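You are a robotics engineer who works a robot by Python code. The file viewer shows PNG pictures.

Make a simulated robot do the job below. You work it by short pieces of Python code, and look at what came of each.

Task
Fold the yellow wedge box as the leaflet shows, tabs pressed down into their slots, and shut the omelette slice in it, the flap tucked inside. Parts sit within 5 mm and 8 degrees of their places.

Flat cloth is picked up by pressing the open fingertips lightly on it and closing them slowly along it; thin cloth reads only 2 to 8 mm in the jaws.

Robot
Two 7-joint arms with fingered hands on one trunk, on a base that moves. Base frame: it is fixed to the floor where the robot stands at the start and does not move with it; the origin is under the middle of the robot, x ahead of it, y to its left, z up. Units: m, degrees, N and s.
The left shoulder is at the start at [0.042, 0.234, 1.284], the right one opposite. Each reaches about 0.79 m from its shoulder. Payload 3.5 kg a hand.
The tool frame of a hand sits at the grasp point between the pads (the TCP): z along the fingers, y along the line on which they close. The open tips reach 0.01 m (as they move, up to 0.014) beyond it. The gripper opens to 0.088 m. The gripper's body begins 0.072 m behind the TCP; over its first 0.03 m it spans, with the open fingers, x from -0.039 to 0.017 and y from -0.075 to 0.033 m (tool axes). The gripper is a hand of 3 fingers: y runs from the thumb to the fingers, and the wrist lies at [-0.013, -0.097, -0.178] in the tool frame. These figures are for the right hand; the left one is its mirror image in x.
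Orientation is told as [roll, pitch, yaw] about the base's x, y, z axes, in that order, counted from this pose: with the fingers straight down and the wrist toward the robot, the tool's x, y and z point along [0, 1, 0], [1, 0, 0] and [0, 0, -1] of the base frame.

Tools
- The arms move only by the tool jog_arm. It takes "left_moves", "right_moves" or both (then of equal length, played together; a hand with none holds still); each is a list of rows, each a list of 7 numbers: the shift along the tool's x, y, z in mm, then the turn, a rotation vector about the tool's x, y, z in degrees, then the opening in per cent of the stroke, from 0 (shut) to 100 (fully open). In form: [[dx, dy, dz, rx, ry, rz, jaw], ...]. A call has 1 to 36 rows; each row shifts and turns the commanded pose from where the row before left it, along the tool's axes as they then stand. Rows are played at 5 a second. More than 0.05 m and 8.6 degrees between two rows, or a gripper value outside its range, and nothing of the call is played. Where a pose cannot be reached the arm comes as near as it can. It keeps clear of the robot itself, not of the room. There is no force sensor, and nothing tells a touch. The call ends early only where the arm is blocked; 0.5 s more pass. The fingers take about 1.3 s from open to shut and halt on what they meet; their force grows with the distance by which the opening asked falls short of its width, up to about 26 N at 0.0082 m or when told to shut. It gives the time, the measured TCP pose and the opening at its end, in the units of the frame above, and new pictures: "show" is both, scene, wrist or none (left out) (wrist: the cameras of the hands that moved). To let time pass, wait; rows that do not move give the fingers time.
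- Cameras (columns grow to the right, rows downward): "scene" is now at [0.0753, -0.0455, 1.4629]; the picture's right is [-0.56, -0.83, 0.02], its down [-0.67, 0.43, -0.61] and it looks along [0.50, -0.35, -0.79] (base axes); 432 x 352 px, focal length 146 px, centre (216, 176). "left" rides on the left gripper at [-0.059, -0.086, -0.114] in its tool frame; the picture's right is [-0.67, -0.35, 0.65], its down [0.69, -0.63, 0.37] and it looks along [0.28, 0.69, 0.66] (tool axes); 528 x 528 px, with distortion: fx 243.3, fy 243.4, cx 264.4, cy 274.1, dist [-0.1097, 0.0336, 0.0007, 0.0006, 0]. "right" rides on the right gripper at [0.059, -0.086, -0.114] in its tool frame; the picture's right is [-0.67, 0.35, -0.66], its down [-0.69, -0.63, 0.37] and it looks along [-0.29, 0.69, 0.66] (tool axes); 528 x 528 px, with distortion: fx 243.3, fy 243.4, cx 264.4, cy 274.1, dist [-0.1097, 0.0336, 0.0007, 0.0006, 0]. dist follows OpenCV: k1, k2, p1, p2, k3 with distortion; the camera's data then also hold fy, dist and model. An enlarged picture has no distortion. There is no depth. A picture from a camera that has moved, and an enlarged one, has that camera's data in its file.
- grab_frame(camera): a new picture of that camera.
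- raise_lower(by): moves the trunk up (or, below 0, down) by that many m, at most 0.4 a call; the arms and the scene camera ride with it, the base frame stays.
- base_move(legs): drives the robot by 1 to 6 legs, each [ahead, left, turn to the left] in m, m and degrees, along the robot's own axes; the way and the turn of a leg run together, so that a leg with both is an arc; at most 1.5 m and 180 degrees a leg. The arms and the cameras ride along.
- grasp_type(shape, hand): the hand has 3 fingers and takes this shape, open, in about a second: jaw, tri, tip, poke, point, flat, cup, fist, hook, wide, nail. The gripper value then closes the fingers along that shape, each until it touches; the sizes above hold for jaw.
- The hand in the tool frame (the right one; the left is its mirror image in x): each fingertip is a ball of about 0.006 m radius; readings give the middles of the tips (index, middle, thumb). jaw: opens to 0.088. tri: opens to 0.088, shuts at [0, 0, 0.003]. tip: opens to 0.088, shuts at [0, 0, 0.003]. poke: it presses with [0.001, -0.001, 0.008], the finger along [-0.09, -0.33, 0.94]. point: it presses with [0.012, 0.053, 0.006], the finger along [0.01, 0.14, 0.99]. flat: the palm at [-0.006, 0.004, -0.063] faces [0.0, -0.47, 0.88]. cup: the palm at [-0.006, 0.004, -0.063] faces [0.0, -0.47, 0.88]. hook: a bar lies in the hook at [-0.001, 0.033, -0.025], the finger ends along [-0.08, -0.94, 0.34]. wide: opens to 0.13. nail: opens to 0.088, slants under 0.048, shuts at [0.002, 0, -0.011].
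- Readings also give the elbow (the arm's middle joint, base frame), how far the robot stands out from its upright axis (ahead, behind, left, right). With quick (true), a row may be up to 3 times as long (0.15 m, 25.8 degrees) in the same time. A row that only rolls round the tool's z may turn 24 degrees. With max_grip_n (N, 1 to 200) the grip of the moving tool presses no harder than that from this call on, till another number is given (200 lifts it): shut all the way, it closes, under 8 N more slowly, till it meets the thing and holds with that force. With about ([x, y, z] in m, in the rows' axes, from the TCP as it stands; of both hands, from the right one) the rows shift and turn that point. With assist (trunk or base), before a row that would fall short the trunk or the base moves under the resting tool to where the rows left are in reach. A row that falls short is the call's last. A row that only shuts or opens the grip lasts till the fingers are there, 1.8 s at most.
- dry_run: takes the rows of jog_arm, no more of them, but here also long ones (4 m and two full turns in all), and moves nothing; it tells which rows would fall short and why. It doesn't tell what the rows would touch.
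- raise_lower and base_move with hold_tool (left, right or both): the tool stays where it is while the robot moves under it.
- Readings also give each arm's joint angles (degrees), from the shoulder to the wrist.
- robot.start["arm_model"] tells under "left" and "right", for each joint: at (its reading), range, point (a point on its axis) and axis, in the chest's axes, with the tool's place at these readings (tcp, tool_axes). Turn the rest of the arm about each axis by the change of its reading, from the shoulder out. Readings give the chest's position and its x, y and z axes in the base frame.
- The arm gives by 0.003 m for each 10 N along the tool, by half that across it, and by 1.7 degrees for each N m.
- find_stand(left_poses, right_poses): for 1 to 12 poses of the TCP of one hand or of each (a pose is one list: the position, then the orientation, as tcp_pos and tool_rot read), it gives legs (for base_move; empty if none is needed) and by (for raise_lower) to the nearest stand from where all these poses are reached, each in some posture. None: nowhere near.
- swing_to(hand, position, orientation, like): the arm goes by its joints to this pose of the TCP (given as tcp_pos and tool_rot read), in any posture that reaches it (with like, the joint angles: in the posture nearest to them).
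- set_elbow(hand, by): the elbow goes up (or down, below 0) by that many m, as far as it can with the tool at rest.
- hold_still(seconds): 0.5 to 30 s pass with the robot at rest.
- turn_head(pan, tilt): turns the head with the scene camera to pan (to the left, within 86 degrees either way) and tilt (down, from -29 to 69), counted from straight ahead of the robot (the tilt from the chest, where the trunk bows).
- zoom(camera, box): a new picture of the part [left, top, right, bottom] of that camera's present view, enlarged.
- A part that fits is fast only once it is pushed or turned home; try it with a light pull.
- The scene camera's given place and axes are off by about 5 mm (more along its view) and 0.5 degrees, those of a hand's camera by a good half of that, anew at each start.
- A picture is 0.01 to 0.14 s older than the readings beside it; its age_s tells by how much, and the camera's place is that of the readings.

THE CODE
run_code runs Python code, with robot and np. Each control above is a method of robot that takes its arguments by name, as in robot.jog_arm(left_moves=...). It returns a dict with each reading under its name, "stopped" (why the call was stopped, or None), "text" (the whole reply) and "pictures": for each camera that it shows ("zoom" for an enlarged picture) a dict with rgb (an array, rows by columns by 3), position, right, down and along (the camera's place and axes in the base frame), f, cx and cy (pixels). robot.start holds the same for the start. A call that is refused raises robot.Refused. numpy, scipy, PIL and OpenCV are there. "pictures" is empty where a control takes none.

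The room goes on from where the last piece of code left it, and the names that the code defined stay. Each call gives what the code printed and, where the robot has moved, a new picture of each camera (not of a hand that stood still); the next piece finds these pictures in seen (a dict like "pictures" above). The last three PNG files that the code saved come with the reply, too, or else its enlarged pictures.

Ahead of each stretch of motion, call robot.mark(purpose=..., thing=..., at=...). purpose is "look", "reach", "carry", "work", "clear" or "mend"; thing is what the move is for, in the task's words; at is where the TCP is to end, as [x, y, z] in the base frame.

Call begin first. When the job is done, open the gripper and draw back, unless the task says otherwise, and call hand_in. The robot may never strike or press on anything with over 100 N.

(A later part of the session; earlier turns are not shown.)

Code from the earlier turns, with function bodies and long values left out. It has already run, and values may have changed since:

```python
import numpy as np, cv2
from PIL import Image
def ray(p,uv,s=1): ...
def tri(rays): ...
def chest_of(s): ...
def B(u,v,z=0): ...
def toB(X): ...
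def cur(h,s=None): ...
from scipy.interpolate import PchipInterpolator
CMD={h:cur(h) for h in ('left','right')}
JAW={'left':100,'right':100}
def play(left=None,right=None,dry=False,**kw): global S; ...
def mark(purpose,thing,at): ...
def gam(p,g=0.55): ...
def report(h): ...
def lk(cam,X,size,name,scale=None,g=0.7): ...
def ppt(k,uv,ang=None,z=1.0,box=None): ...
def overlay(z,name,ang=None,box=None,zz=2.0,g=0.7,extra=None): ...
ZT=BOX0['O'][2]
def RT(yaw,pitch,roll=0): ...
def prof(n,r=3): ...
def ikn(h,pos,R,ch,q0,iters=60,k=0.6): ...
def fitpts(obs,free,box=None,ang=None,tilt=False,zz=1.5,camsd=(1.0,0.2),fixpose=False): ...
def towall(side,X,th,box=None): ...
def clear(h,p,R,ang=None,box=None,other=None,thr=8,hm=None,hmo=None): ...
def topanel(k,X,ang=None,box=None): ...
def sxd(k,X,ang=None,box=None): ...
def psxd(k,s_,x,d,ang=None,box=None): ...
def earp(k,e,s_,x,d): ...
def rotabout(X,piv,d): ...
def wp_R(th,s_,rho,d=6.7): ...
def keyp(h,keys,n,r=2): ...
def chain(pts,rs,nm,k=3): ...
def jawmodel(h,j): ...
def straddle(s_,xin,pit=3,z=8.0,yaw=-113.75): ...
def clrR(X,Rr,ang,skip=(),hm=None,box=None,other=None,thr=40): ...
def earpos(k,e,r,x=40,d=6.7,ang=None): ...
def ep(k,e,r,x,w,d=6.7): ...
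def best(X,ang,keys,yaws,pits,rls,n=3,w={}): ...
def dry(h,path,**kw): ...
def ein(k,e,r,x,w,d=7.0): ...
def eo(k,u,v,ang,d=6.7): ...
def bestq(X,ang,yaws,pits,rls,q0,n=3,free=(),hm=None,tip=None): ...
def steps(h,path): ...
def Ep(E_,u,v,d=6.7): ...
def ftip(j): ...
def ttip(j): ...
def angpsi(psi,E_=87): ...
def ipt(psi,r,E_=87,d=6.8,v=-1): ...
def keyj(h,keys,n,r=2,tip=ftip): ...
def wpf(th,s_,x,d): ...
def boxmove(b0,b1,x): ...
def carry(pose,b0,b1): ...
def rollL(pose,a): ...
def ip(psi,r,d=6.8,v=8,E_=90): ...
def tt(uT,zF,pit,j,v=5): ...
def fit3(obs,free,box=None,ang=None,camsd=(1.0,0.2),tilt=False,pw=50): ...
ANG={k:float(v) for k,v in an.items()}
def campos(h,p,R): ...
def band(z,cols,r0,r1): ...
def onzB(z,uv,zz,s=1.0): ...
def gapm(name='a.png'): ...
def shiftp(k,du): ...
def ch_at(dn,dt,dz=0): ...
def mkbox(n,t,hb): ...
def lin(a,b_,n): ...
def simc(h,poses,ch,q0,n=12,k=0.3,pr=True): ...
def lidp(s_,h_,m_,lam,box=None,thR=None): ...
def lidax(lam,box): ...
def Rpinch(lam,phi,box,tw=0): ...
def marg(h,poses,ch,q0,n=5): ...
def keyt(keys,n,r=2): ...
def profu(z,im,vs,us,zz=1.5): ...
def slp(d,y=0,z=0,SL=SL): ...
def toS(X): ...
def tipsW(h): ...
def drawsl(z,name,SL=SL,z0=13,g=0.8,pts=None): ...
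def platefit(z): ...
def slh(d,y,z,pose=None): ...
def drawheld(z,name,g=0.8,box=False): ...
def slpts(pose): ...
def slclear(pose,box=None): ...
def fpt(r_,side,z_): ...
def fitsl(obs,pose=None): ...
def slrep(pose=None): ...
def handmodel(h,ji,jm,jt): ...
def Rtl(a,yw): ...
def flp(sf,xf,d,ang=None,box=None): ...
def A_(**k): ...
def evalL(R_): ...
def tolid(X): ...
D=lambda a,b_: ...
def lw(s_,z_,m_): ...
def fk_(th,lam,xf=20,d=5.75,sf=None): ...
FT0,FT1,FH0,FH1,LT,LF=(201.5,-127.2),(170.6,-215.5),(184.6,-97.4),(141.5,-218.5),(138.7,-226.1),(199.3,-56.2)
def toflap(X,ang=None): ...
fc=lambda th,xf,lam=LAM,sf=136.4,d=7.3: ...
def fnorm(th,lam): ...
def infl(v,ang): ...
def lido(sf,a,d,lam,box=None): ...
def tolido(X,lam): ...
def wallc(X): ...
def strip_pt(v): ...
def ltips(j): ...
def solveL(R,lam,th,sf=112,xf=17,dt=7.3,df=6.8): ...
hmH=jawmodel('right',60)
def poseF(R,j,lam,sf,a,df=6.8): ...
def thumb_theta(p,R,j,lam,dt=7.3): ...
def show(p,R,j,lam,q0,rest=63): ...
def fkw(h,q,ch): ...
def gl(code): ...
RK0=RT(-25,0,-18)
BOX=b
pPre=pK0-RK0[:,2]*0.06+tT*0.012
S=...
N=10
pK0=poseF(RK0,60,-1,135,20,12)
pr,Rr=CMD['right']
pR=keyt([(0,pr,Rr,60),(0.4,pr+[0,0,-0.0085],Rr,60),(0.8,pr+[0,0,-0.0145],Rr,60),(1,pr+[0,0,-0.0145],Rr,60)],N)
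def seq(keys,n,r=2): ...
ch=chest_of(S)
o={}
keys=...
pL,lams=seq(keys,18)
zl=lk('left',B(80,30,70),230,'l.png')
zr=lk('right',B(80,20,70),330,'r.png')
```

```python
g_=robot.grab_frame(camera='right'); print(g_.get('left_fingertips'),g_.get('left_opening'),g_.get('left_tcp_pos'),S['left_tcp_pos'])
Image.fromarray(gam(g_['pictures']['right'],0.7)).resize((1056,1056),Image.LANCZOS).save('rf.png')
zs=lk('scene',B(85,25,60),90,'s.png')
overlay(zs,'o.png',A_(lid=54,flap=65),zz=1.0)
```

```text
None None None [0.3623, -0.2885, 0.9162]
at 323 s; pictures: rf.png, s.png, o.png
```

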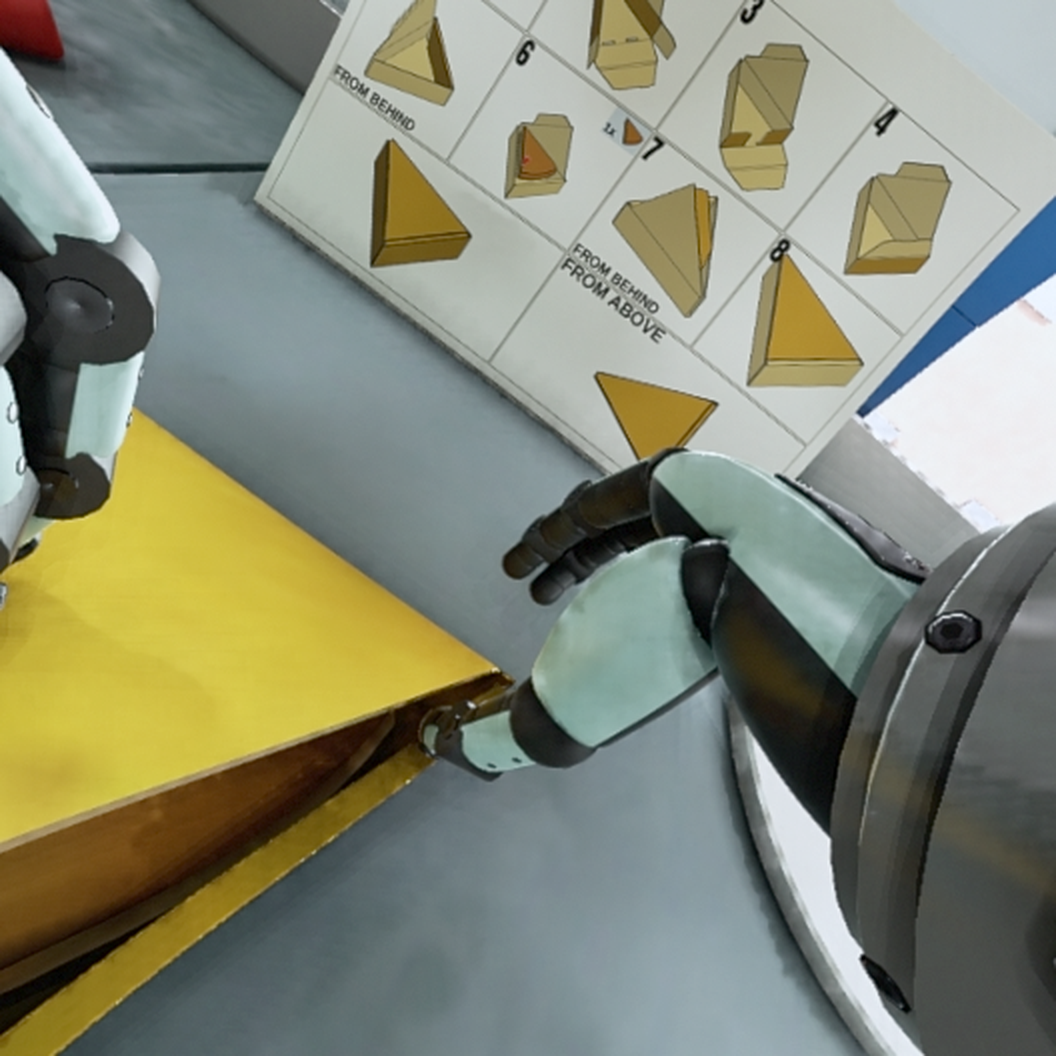

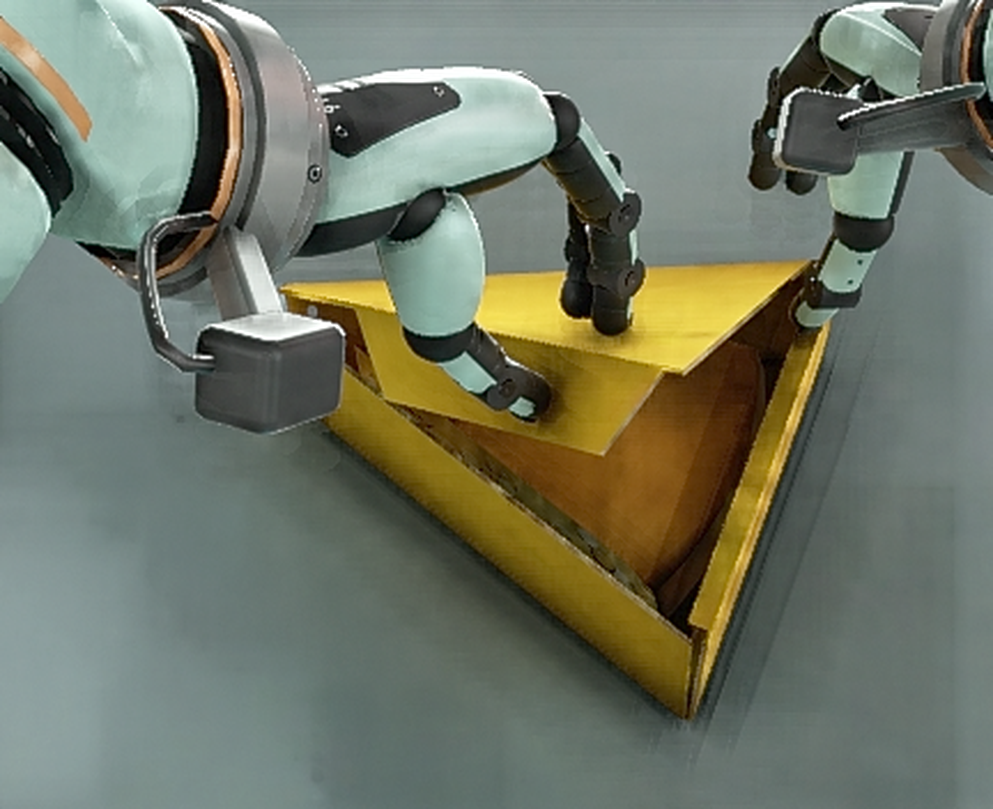

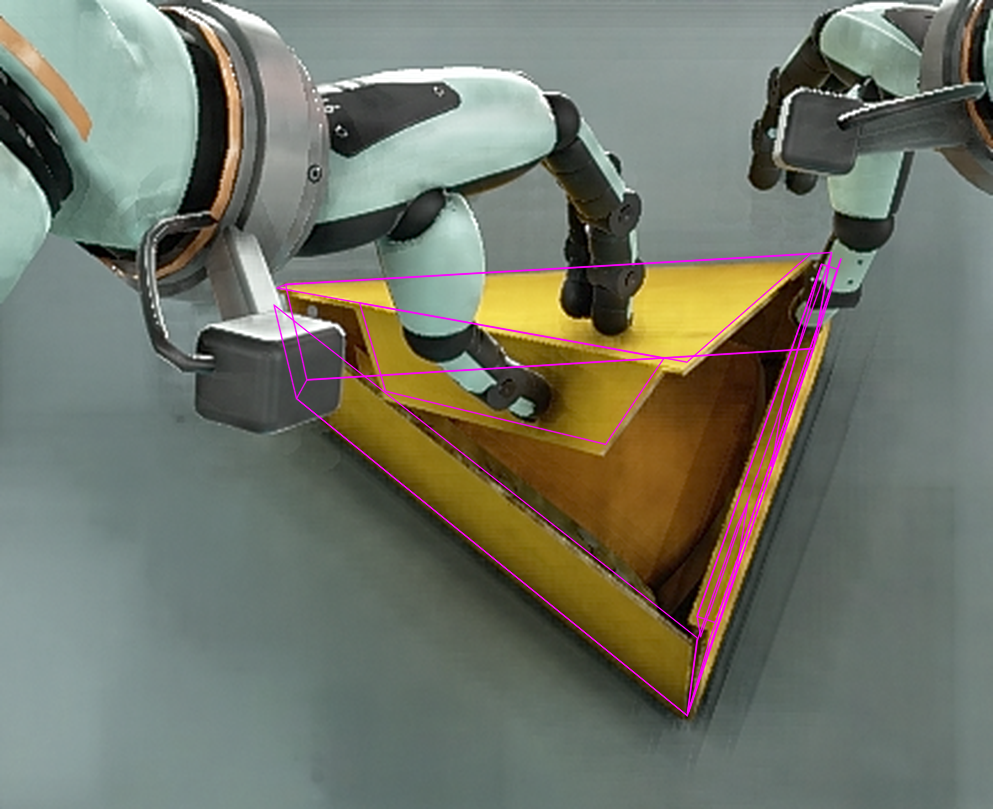

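```python
obs=[(zl,(657,31),'lid',LT),(zl,(634,66),'flap',FH1),(zl,(710,263),'flap',FT1),(zl,(366,634),'flap',FT0),(zl,(204,600),'flap',FH0),(zl,(108,712),'lid',LF),(zl,(123,744),'L',(195,52.4)),(zl,(262,788),'L',(174,4.6)),
 (zs,(684,373),'lid',LT),(zs,(662,371),'flap',FH1),(zs,(603,455),'flap',FT1),(zs,(385,400),'flap',FT0),(zs,(357,308),'flap',FH0),(zs,(282,290),'lid',LF),(zs,(686,718),'L',(0,81.2)),(zs,(692,643),'L',(21,129)),(zs,(811,261),'lid',(27.8,-126)),
 (zr,(724,597),'lid',(27.8,-126)),(zr,(746,613),'R',(21,-129))]
b,an,cams=fitpts(obs,['lid','flap','L','R'],ang=A_(flap=65,lid=55),zz=1.0)
for c_,z in zip(cams,(zl,zs,zr)): c_['s']=z['s']; print((c_['position']-z['position'])*1000)
overlay(cams[0],'o.png',an,box=b,zz=1.0); overlay(cams[1],'o2.png',an,box=b,zz=1.0)
BOXo=BOX; BOX=b
for nm_,ul,us in [('LT',(657,31),(684,373)),('FH1',(634,66),(662,371)),('FT1',(710,263),(603,455)),('FT0',(366,634),(385,400)),('FH0',(204,600),(357,308))]:
    r_=tri([ray(cams[0],ul,1.8),ray(cams[1],us,2.3)]); Xw=r_[0] if isinstance(r_,tuple) else r_
    print(nm_,wallc(Xw).round(1),wallc(ppt('lid' if nm_=='LT' else 'flap',globals()[nm_],an)[0]).round(1))
print([tolido(t,an['lid']).round(1) for t in tipsW('left')],toflap(tipsW('left')[2],an))
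BOX=BOXo
```

```text
T [ 143.1 -276.3    0. ] hd 70.2 tilt [0 0] {'lid': (np.float64(52.6), np.float64(1.3)), 'flap': (np.float64(65.3), np.float64(2.2)), 'L': (np.float64(88.7), np.float64(0.9)), 'R': (np.float64(91.1), np.float64(1.1))} res [0.7 2.2 0.6 0.4 1.7 1.4 0.5 0.4 0.4 0.5 0.3 0.6 0.6 2.1 0.4 0.2 0.4 0.3 0.5]
[ 0.41  0.34 -0.48]
[-0.12 -0.    0.14]
[-0.29 -0.29 -0.06]
LT [ 30.  -22.6 135. ] [ 29.9 -23.2 133.8]
FH1 [ 35.3 -19.8 133.6] [ 37.2 -22.2 130.3]
FT1 [ 39.4  -1.3 109.5] [ 38.9  -1.2 110. ]
FT0 [122.7   8.9  69.6] [122.9   8.8  70.1]
FH0 [160.2 -12.8  65.3] [152.4  -8.   75.1]
[array([141.7,  11.4,   2.7]), array([128.5,  12.9,   4.6]), array([133.8, -15. , -16.2])] [133.14  16.52   8.2 ]
at 323 s; pictures: o.png, o2.png
```

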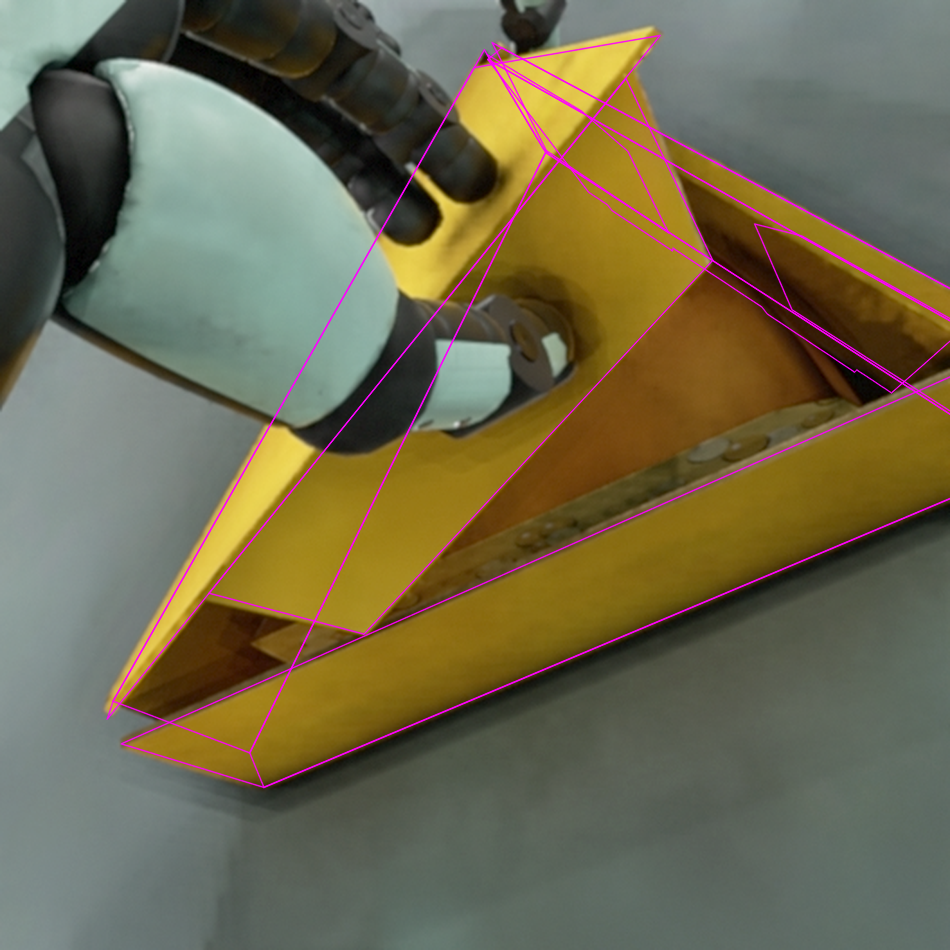

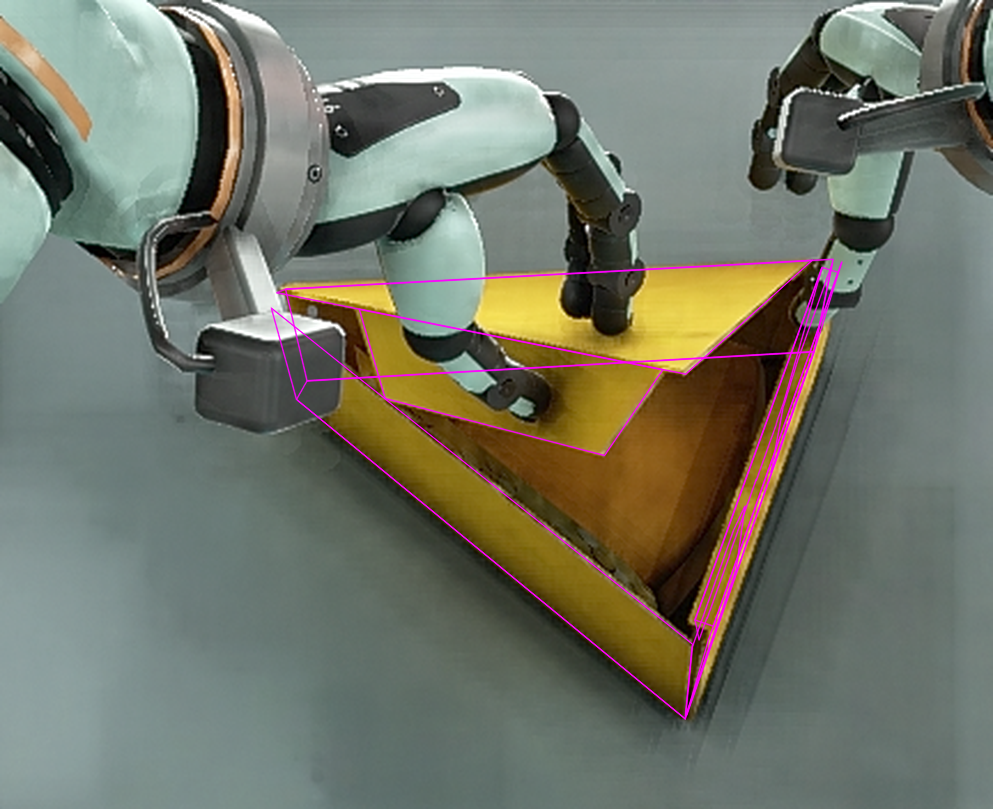

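```python
overlay(cams[0],'o.png',an,box=b,zz=1.0,extra=tipsW('left')); overlay(cams[1],'o2.png',an,box=b,zz=1.0,extra=tipsW('left'))
BOX=b; ANG.update(L=an['L'],R=an['R'],lid=an['lid'],flap=an['flap'])
TL=np.array(S['left_fingertips']); p_,R_=cur('left'); eNow=p_-CMD['left'][0]
d0=min(tolido(t,ANG['lid'])[2] for t in tipsW('left')); print('d0',d0)
def solve2(lam,th,yaw,roll,sf=132,xf=19,dt=7.6,df=None,T=None):
    T=TL if T is None else T; df=d0 if df is None else df
    Xt=flp(sf,xf,dt,A_(lid=lam,flap=th))
    ps=np.arange(-50,10,2.); ds=[]
    for pt in ps:
        R_=RT(yaw,pt,roll); p=Xt-R_@T[2]; ds.append(min(tolido(p+R_@t,lam)[2] for t in T[:2]))
    pt=np.interp(-df,-np.array(ds),ps); R_=RT(yaw,pt,roll); p=Xt-R_@T[2]
    return p,R_,pt,[tolido(p+R_@t,lam).round(1).tolist() for t in T[:2]]
q=np.array(S['left_joint angles'])
for lam,th,xf in [(52.6,65,16.5),(53,80,17),(54,97,18),(58,97,18),(62,97,18),(67,96,18)]:
    p,R_,pt,f=solve2(lam,th,-37,-18,xf=xf); q=ikn('left',p,R_,ch,q)[0]
    print(lam,th,'pitch',round(pt,1),f,'thumb',wallc(p+R_@TL[2]).round(1),'FT0',wallc(ppt('flap',FT0,A_(lid=lam,flap=th))[0]).round(1),q.round(0),clear('left',p,R_,A_(lid=lam,flap=th),other=cur('right'),hm=jawmodel('left',24),hmo=hmH,thr=6))
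```

```text
d0 -11.589559534370347
52.6 65 pitch 8.0 [[135.3, 17.5, -0.8], [121.9, 17.8, -0.3]] thumb [ 69.3  -0.5 109.2] FT0 [122.9   8.9  70.2] [103.  54. -86. 111.  99. -53.  68.] {'itip-lid': -5.9, 'index-lid': -3.4, 'mtip-lid': -6.0, 'middle-lid': -2.0, 'ttip-flap': 0.8}
53 80 pitch 8.0 [[135.3, 21.0, -4.6], [121.9, 21.3, -4.1]] thumb [ 67.1  -1.9 104.1] FT0 [121.5   3.9  65.5] [101.  53. -85. 111.  98. -54.  68.] {'itip-lid': -2.1, 'index-lid': -6.5, 'mtip-lid': -3.3, 'middle-lid': -5.8, 'ttip-flap': 0.8, 'thumb-flap': 5.9}
54 97 pitch 8.0 [[135.1, 26.2, -8.3], [121.7, 26.5, -8.0]] thumb [64.7 -4.7 97.7] FT0 [120.6  -2.9  61.3] [ 99.  52. -83. 111.  96. -55.  69.] {'itip-lid': 1.6, 'index-lid': -6.2, 'mtip-lid': 0.5, 'middle-lid': -5.3, 'ttip-flap': 0.7, 'thumb-flap': 4.2}
58 97 pitch 8.0 [[134.6, 26.7, -9.7], [121.2, 27.0, -10.1]] thumb [62.6 -2.7 90.8] FT0 [120.3  -2.7  57.3] [ 97.  52. -82. 111.  95. -56.  70.] {'itip-lid': 3.0, 'index-lid': -7.0, 'mtip-lid': 2.6, 'middle-lid': -7.0, 'ttip-flap': 0.6, 'thumb-flap': 3.9}
62 97 pitch 6.9 [[134.4, 26.9, -10.5], [121.0, 27.3, -11.6]] thumb [60.8 -1.1 83.8] FT0 [120.2  -2.6  53.3] [ 95.  52. -81. 112.  91. -56.  72.] {'itip-lid': 3.8, 'index-lid': -7.0, 'mtip-lid': 4.1, 'middle-lid': -7.0, 'ttip-flap': 0.6, 'thumb-flap': 3.7}
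67 96 pitch 2.4 [[134.6, 26.4, -9.8], [121.4, 27.1, -11.6]] thumb [59.2  0.7 74.9] FT0 [120.4  -2.2  48.4] [ 91.  53. -79. 116.  82. -54.  75.] {'itip-lid': 3.1, 'index-lid': -7.0, 'mtip-lid': 4.1, 'middle-lid': -7.0, 'ttip-flap': 0.6, 'thumb-flap': 3.9}
at 323 s; pictures: o.png, o2.png
```

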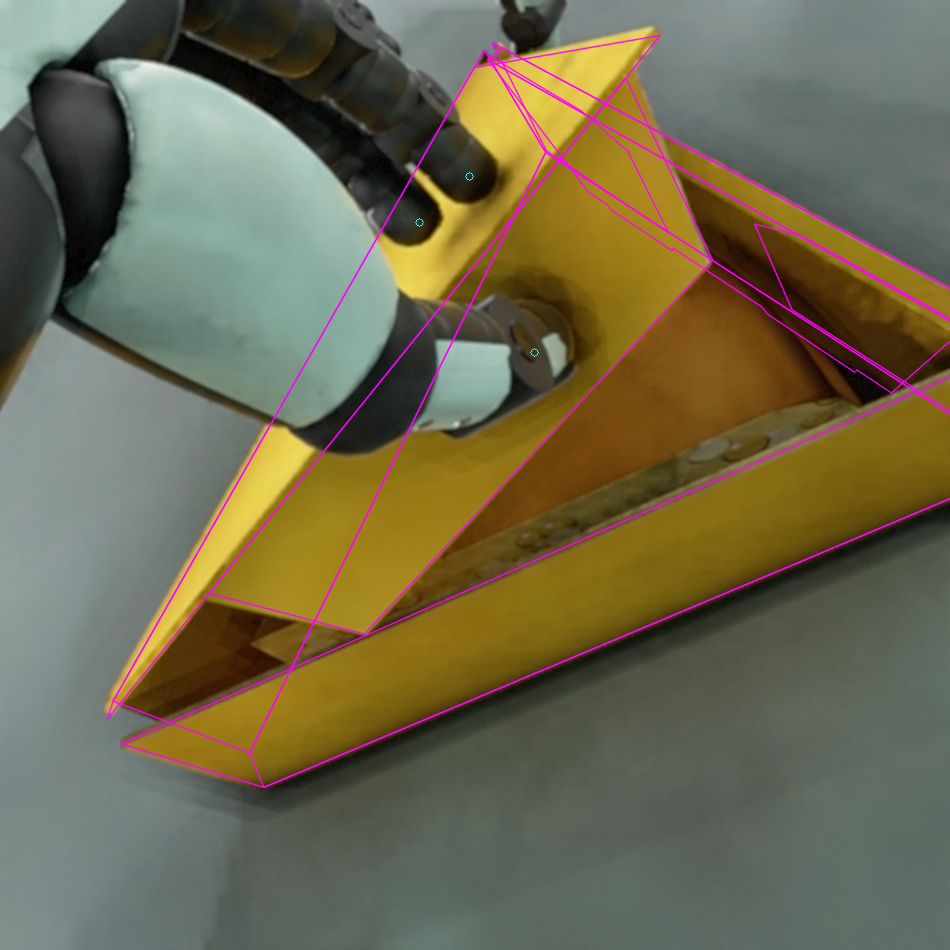

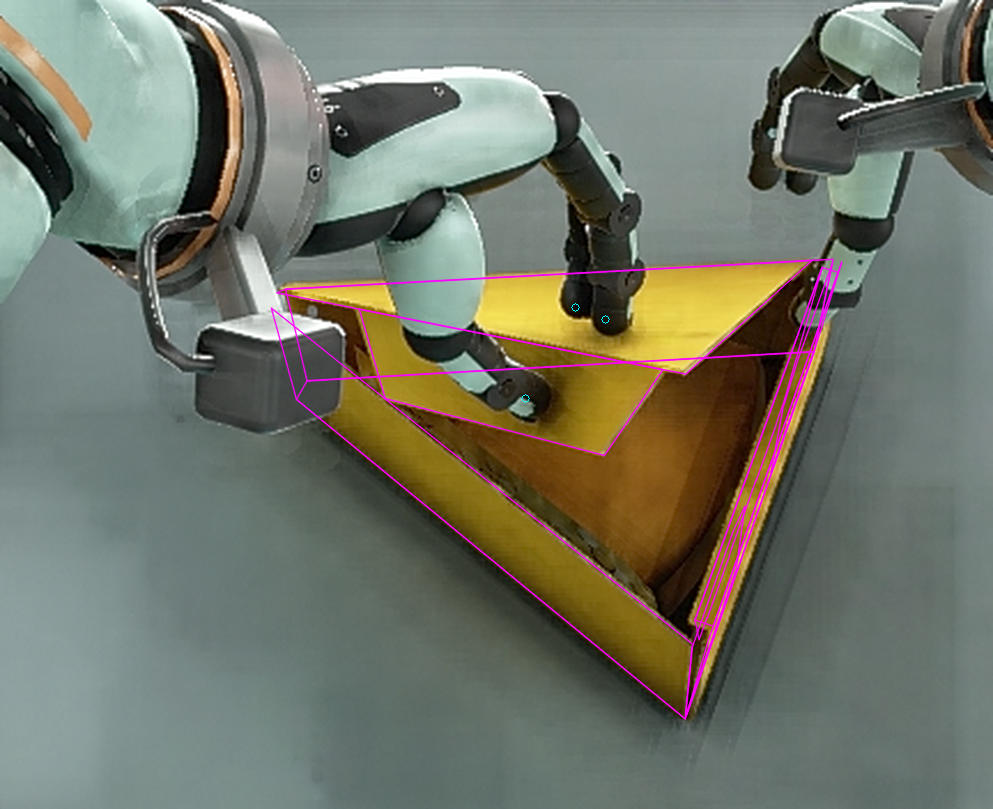

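```python
print([tolido(t,ANG['lid']).round(1) for t in tipsW('left')],toflap(tipsW('left')[2]))
d0=min(tolido(t,ANG['lid'])[2] for t in tipsW('left')[:2]); print('d0',d0, eNow*1000)
q=np.array(S['left_joint angles'])
for lam,th,xf in [(52.6,65,16.5),(53,80,16.5),(54,97,17),(58,97,17),(62,97,17),(67,96,17)]:
    p,R_,pt,f=solve2(lam,th,-37,-18,xf=xf,df=6.5); q=ikn('left',p,R_,ch,q)[0]
    print(lam,th,'pitch',round(pt,1),f,'thumb',wallc(p+R_@TL[2]).round(1),'FT0',wallc(ppt('flap',FT0,A_(lid=lam,flap=th))[0]).round(1),q.round(0),clear('left',p,R_,A_(lid=lam,flap=th),other=cur('right'),hm=jawmodel('left',24),hmo=hmH,thr=6))
print('wall top',wallc(ppt('L',(195,52.4))[0]))
```

```text
[array([140.6,  12.4,   7. ]), array([127.4,  14. ,   8.5]), array([133.1, -14.3, -11.6])] [133.14  16.52   8.2 ]
d0 6.957638612186913 [-1.97  2.11  1.2 ]
52.6 65 pitch -8.4 [[139.4, 13.1, 6.5], [126.1, 14.7, 8.0]] thumb [ 69.3  -0.5 109.2] FT0 [122.9   8.9  70.2] [ 93.  60. -80. 122.  69. -45.  80.] {'itip-lid': -0.6, 'index-lid': 4.2, 'mtip-lid': 1.3, 'ttip-flap': 0.9}
53 80 pitch -17.1 [[141.3, 13.5, 6.5], [128.2, 15.6, 8.6]] thumb [ 67.3  -2.2 104.5] FT0 [121.5   3.9  65.5] [ 84.  60. -74. 126.  52. -45.  85.] {'itip-lid': -0.5, 'index-lid': 4.2, 'mtip-lid': 1.8, 'ttip-flap': 0.9}
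54 97 pitch -26.7 [[143.1, 14.5, 6.5], [130.2, 17.1, 9.1]] thumb [65.1 -4.9 98.5] FT0 [120.6  -2.9  61.3] [ 72.  59. -67. 128.  35. -43.  88.] {'itip-lid': -0.4, 'index-lid': 4.1, 'mtip-lid': 2.3, 'ttip-flap': 0.9}
58 97 pitch -28.1 [[142.2, 15.0, 6.5], [129.2, 17.8, 8.4]] thumb [62.9 -2.9 91.7] FT0 [120.3  -2.7  57.3] [ 68.  58. -65. 129.  32. -44.  87.] {'itip-lid': -0.4, 'index-lid': 4.2, 'mtip-lid': 1.6, 'ttip-flap': 0.9}
62 97 pitch -29.7 [[141.2, 15.5, 6.5], [128.2, 18.4, 7.8]] thumb [61.1 -1.3 84.7] FT0 [120.2  -2.6  53.3] [ 64.  57. -63. 129.  29. -43.  85.] {'itip-lid': -0.4, 'index-lid': 4.2, 'mtip-lid': 1.0, 'middle-lid': 5.8, 'ttip-flap': 0.9}
67 96 pitch -31.6 [[140.0, 15.8, 6.5], [126.9, 18.9, 6.9]] thumb [59.4  0.6 75.9] FT0 [120.4  -2.2  48.4] [ 59.  56. -61. 129.  25. -42.  84.] {'itip-lid': -0.4, 'index-lid': 4.3, 'mtip-lid': 0.1, 'middle-lid': 5.0, 'ttip-flap': 0.9}
wall top [190.08   1.18  53.2 ]
at 323 s; pictures: none, as the robot has not moved
```

```python
ks=[(0,CMD['left'][0],CMD['left'][1],JAW['left'])]
for t_,(lam,th,xf) in zip((0.45,1),[(53.3,80,17),(55,96,17.5)]):
    p,R_,pt,f=solve2(lam,th,-37,-18,xf=xf,df=6.9); ks.append((t_,p-eNow,R_,JAW['left']))
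pL=keyt(ks,9)
print(steps('left',pL),dry('left',pL))
mark('work','tuck flap',pL[-1][0])
play(left=pL)
report('right')
print([tolido(t,55).round(1) for t in tipsW('left')],toflap(tipsW('left')[2],A_(lid=55,flap=96)))
zl=lk('left',B(80,30,70),230,'l.png')
zs=lk('scene',B(85,25,60),90,'s.png')
overlay(zl,'o.png',A_(lid=55,flap=96),zz=1.0)
```

```text
(np.float64(1.4), np.float64(3.5)) every row is in reach
t=325.3 left: tcpB [ 54.8  37.6 106.7] err [1.8 1.9 0.2] roterr [ 0.  -0.1 -0. ] tipB [ 44.3  23.7 114.1] tips [[-4.9, 19.8, 3.2], [9.3, 19.6, 2.8], [-0.5, -22.0, 2.1]] open 0.0296
    q [70.0, 59.4, -67.5, 129.0, 27.8, -41.7, 90.7] elbow [0.2975, 0.1661, 1.0242]
t=325.3 right: tcpB [ 13.1 -78.5  63.7] err [-0.3 -1.8  5.9] roterr [0.6 0.3 0.1] tipB [  30.9 -105.4   61.4] tips [[4.2, 32.0, 3.0], [-9.1, 32.2, 2.7], [-0.2, -32.5, 3.4]] open 0.0552
    q [112.0, 55.8, -110.4, 108.2, -138.2, 43.4, -89.6] elbow [0.1719, -0.6274, 1.1796]
[array([143. ,  16.9,   9.3]), array([129.1,  17.5,  12.1]), array([130.4,  -8.6, -21.7])] [130.44  20.7   10.79]
at 326 s; pictures: scene, left, l.png, s.png, o.png
```

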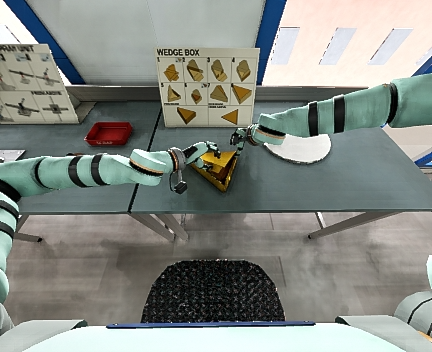

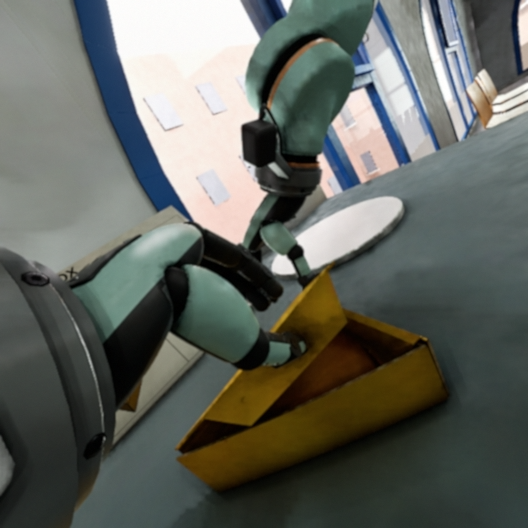

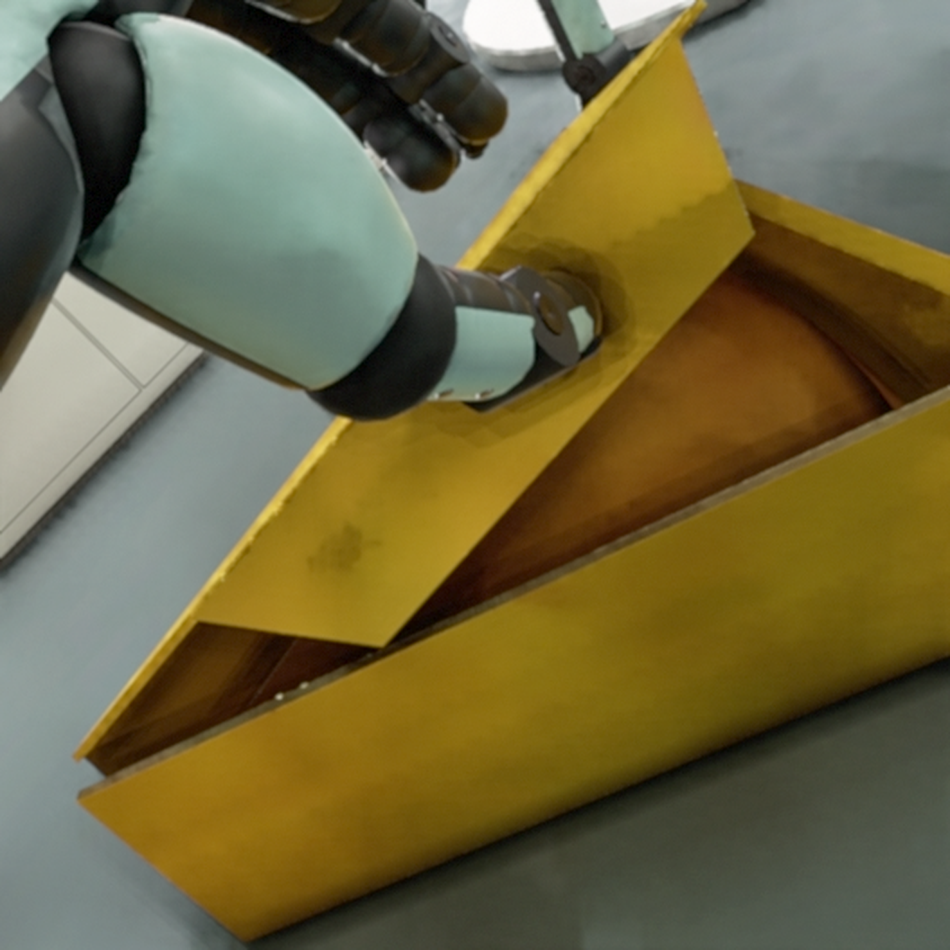

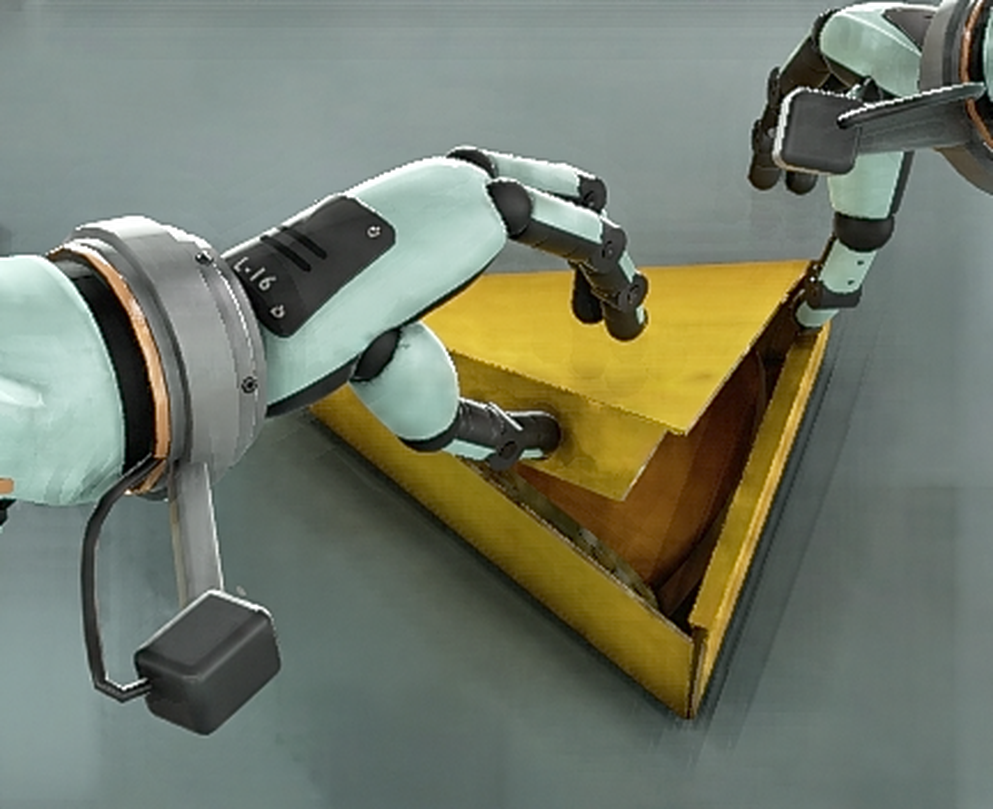

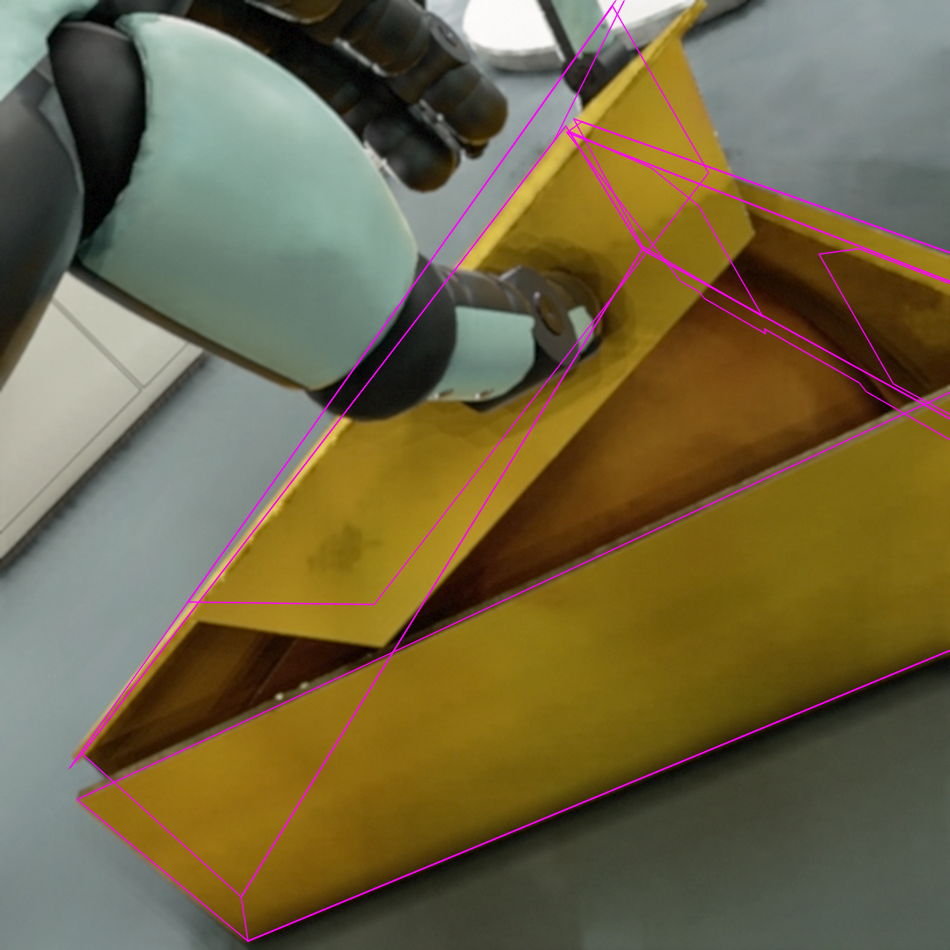

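```python
obs=[(zl,(702,3),'lid',LT),(zl,(753,234),'flap',FT1),(zl,(385,646),'flap',FT0),(zl,(198,622),'flap',FH0),(zl,(77,758),'lid',LF),(zl,(80,796),'L',(195,52.4)),(zl,(248,941),'L',(174,4.6)),
 (zs,(683,434),'lid',LT),(zs,(624,499),'flap',FT1),(zs,(688,718),'L',(0,81.2)),(zs,(692,643),'L',(21,129)),(zs,(811,261),'lid',(27.8,-126))]
b,an,cams=fitpts(obs,['lid','flap','L'],ang=A_(flap=82,lid=61),zz=1.0)
for c_,z in zip(cams,(zl,zs)): c_['s']=z['s']; print((c_['position']-z['position'])*1000)
BOXo=BOX; BOX=b
for nm_,ul,us in [('LT',(702,3),(683,434)),('FT1',(753,234),(624,499))]:
    r_=tri([ray(cams[0],ul,1.8),ray(cams[1],us,2.3)]); Xw=r_[0] if isinstance(r_,tuple) else r_
    print(nm_,wallc(Xw).round(1),wallc(ppt('lid' if nm_=='LT' else 'flap',globals()[nm_],an)[0]).round(1))
print('FT0',wallc(ppt('flap',FT0,an)[0]),'wall',wallc(ppt('L',(195,52.4),an)[0]))
o_,d_=ray(cams[0],(385,646),1.8)
for z_ in (52,54,56,58): print(z_,wallc(o_+d_*((ZT+z_/1000-o_[2])/d_[2])).round(1))
print([tolido(t,an['lid']).round(1) for t in tipsW('left')],toflap(tipsW('left')[2],an))
X=ppt('flap',FT0,an)[0]
BOX=BOXo
zc=lk('left',X,60,'l.png')
overlay(cams[0],'o.png',an,box=b,zz=1.0)
```

```text
T [ 143.3 -276.1   -0. ] hd 70.1 tilt [0 0] {'lid': (np.float64(59.6), np.float64(0.4)), 'flap': (np.float64(84.1), np.float64(3.0)), 'L': (np.float64(89.1), np.float64(1.0))} res [0.7 0.8 0.7 1.5 2.2 0.2 0.2 0.8 0.3 1.3 0.1 0.2]
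[-0.04  0.02  0.34]
[ 0.04 -0.03  0.12]
LT [ 23.  -15.5 121. ] [ 23.2 -17.  119.7]
FT1 [33.9 -4.9 89.5] [33.2 -4.2 90.3]
FT0 [120.52   2.89  57.58] wall [190.08   0.74  53.2 ]
52 [123.8  -1.8  52. ]
54 [122.3   0.1  54. ]
56 [120.9   2.   56. ]
58 [119.4   3.8  58. ]
[array([142.6,  17.6,  17. ]), array([128.5,  18.3,  18.9]), array([131.9,  -9.6, -13.3])] [131.91  14.21   8.18]
at 326 s; pictures: l.png, o.png
```

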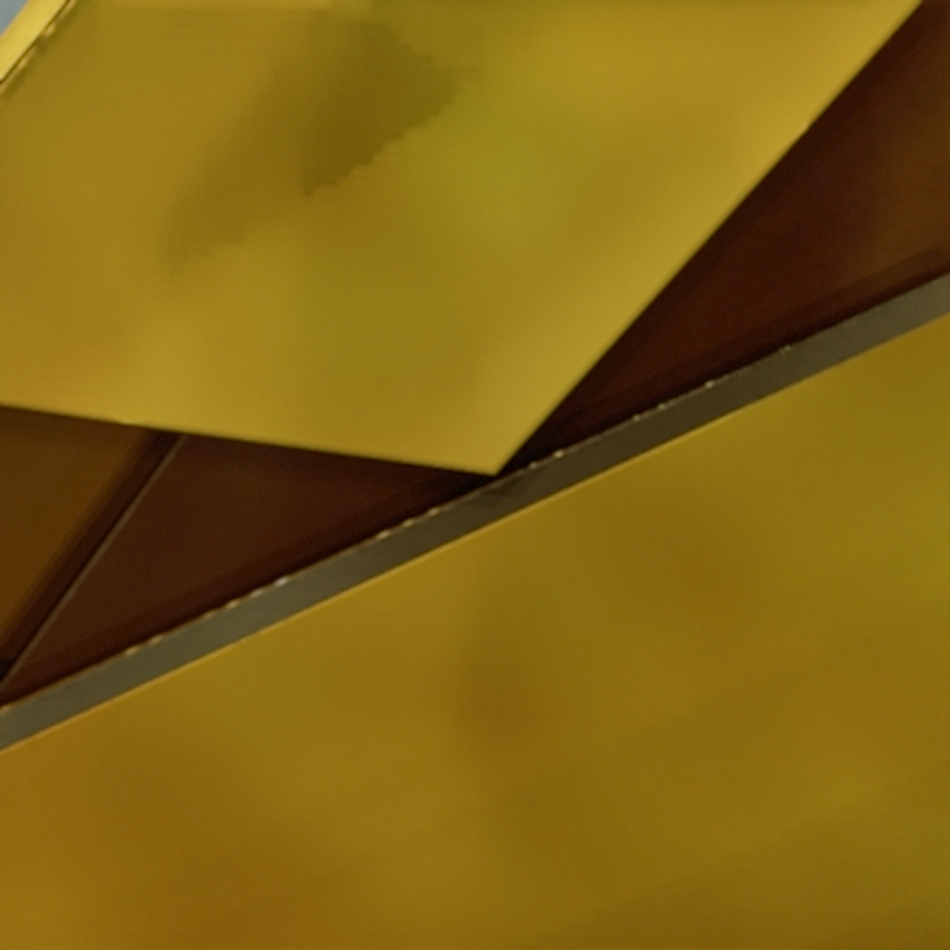

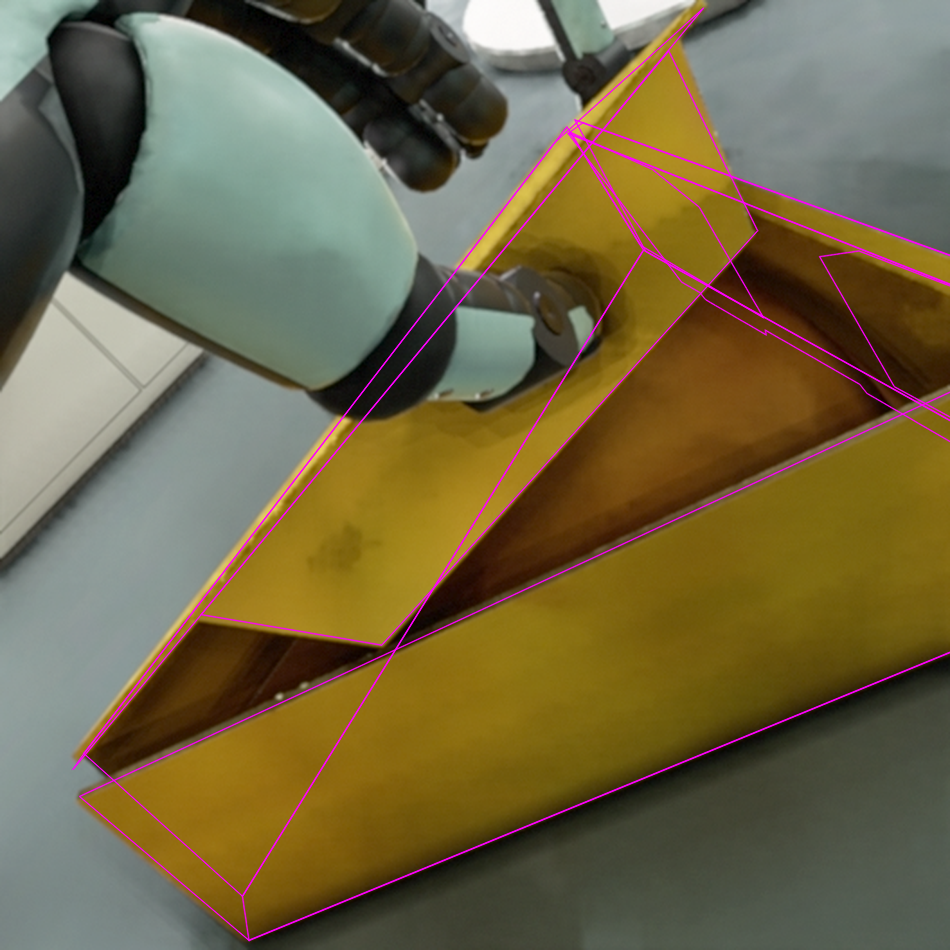

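```python
BOX=b; ANG.update(L=an['L'],lid=an['lid'],flap=an['flap'])
c0=toflap(tipsW('left')[2]); X0=tipsW('left')[2]
X1=flp(c0[0],c0[1]-1.5,c0[2],A_(lid=58.3,flap=100)); print(wallc(X0),wallc(X1))
p0,Rl=CMD['left']
pL=keyt([(0,p0,Rl,JAW['left']),(1,p0+X1-X0,Rl,JAW['left'])],5,r=1)
mark('work','tuck flap',pL[-1][0])
play(left=pL)
report('right')
print(wallc(tipsW('left')[2]))
zl=lk('left',B(80,30,70),240,'l.png')
zs=lk('scene',B(85,25,60),90,'s.png')
zc=lk('left',ppt('flap',FT0)[0],60,'c.png')
```

```text
[64.07  0.16 94.14] [64.35 -3.78 94.61]
t=326.9 left: tcpB [ 52.2  34.8 107.1] err [0.9 2.6 0.1] roterr [ 0.  -0.1 -0. ] tipB [ 41.7  20.9 114.5] tips [[-4.9, 19.8, 3.2], [9.3, 19.6, 2.8], [-0.8, -21.0, 3.0]] open 0.0278
    q [70.4, 58.9, -67.6, 128.3, 28.1, -41.6, 90.4] elbow [0.3017, 0.1596, 1.023]
t=326.9 right: tcpB [ 12.7 -78.2  63.5] err [-0.6 -1.6  5.7] roterr [0.5 0.3 0.1] tipB [  30.6 -105.    61.2] tips [[4.2, 32.0, 3.0], [-9.1, 32.2, 2.7], [-0.2, -32.5, 3.4]] open 0.0538
    q [112.0, 55.8, -110.4, 108.2, -138.2, 43.4, -89.6] elbow [0.1719, -0.6274, 1.1796]
[62.82 -4.82 94.38]
at 327 s; pictures: scene, l.png, s.png, c.png
```

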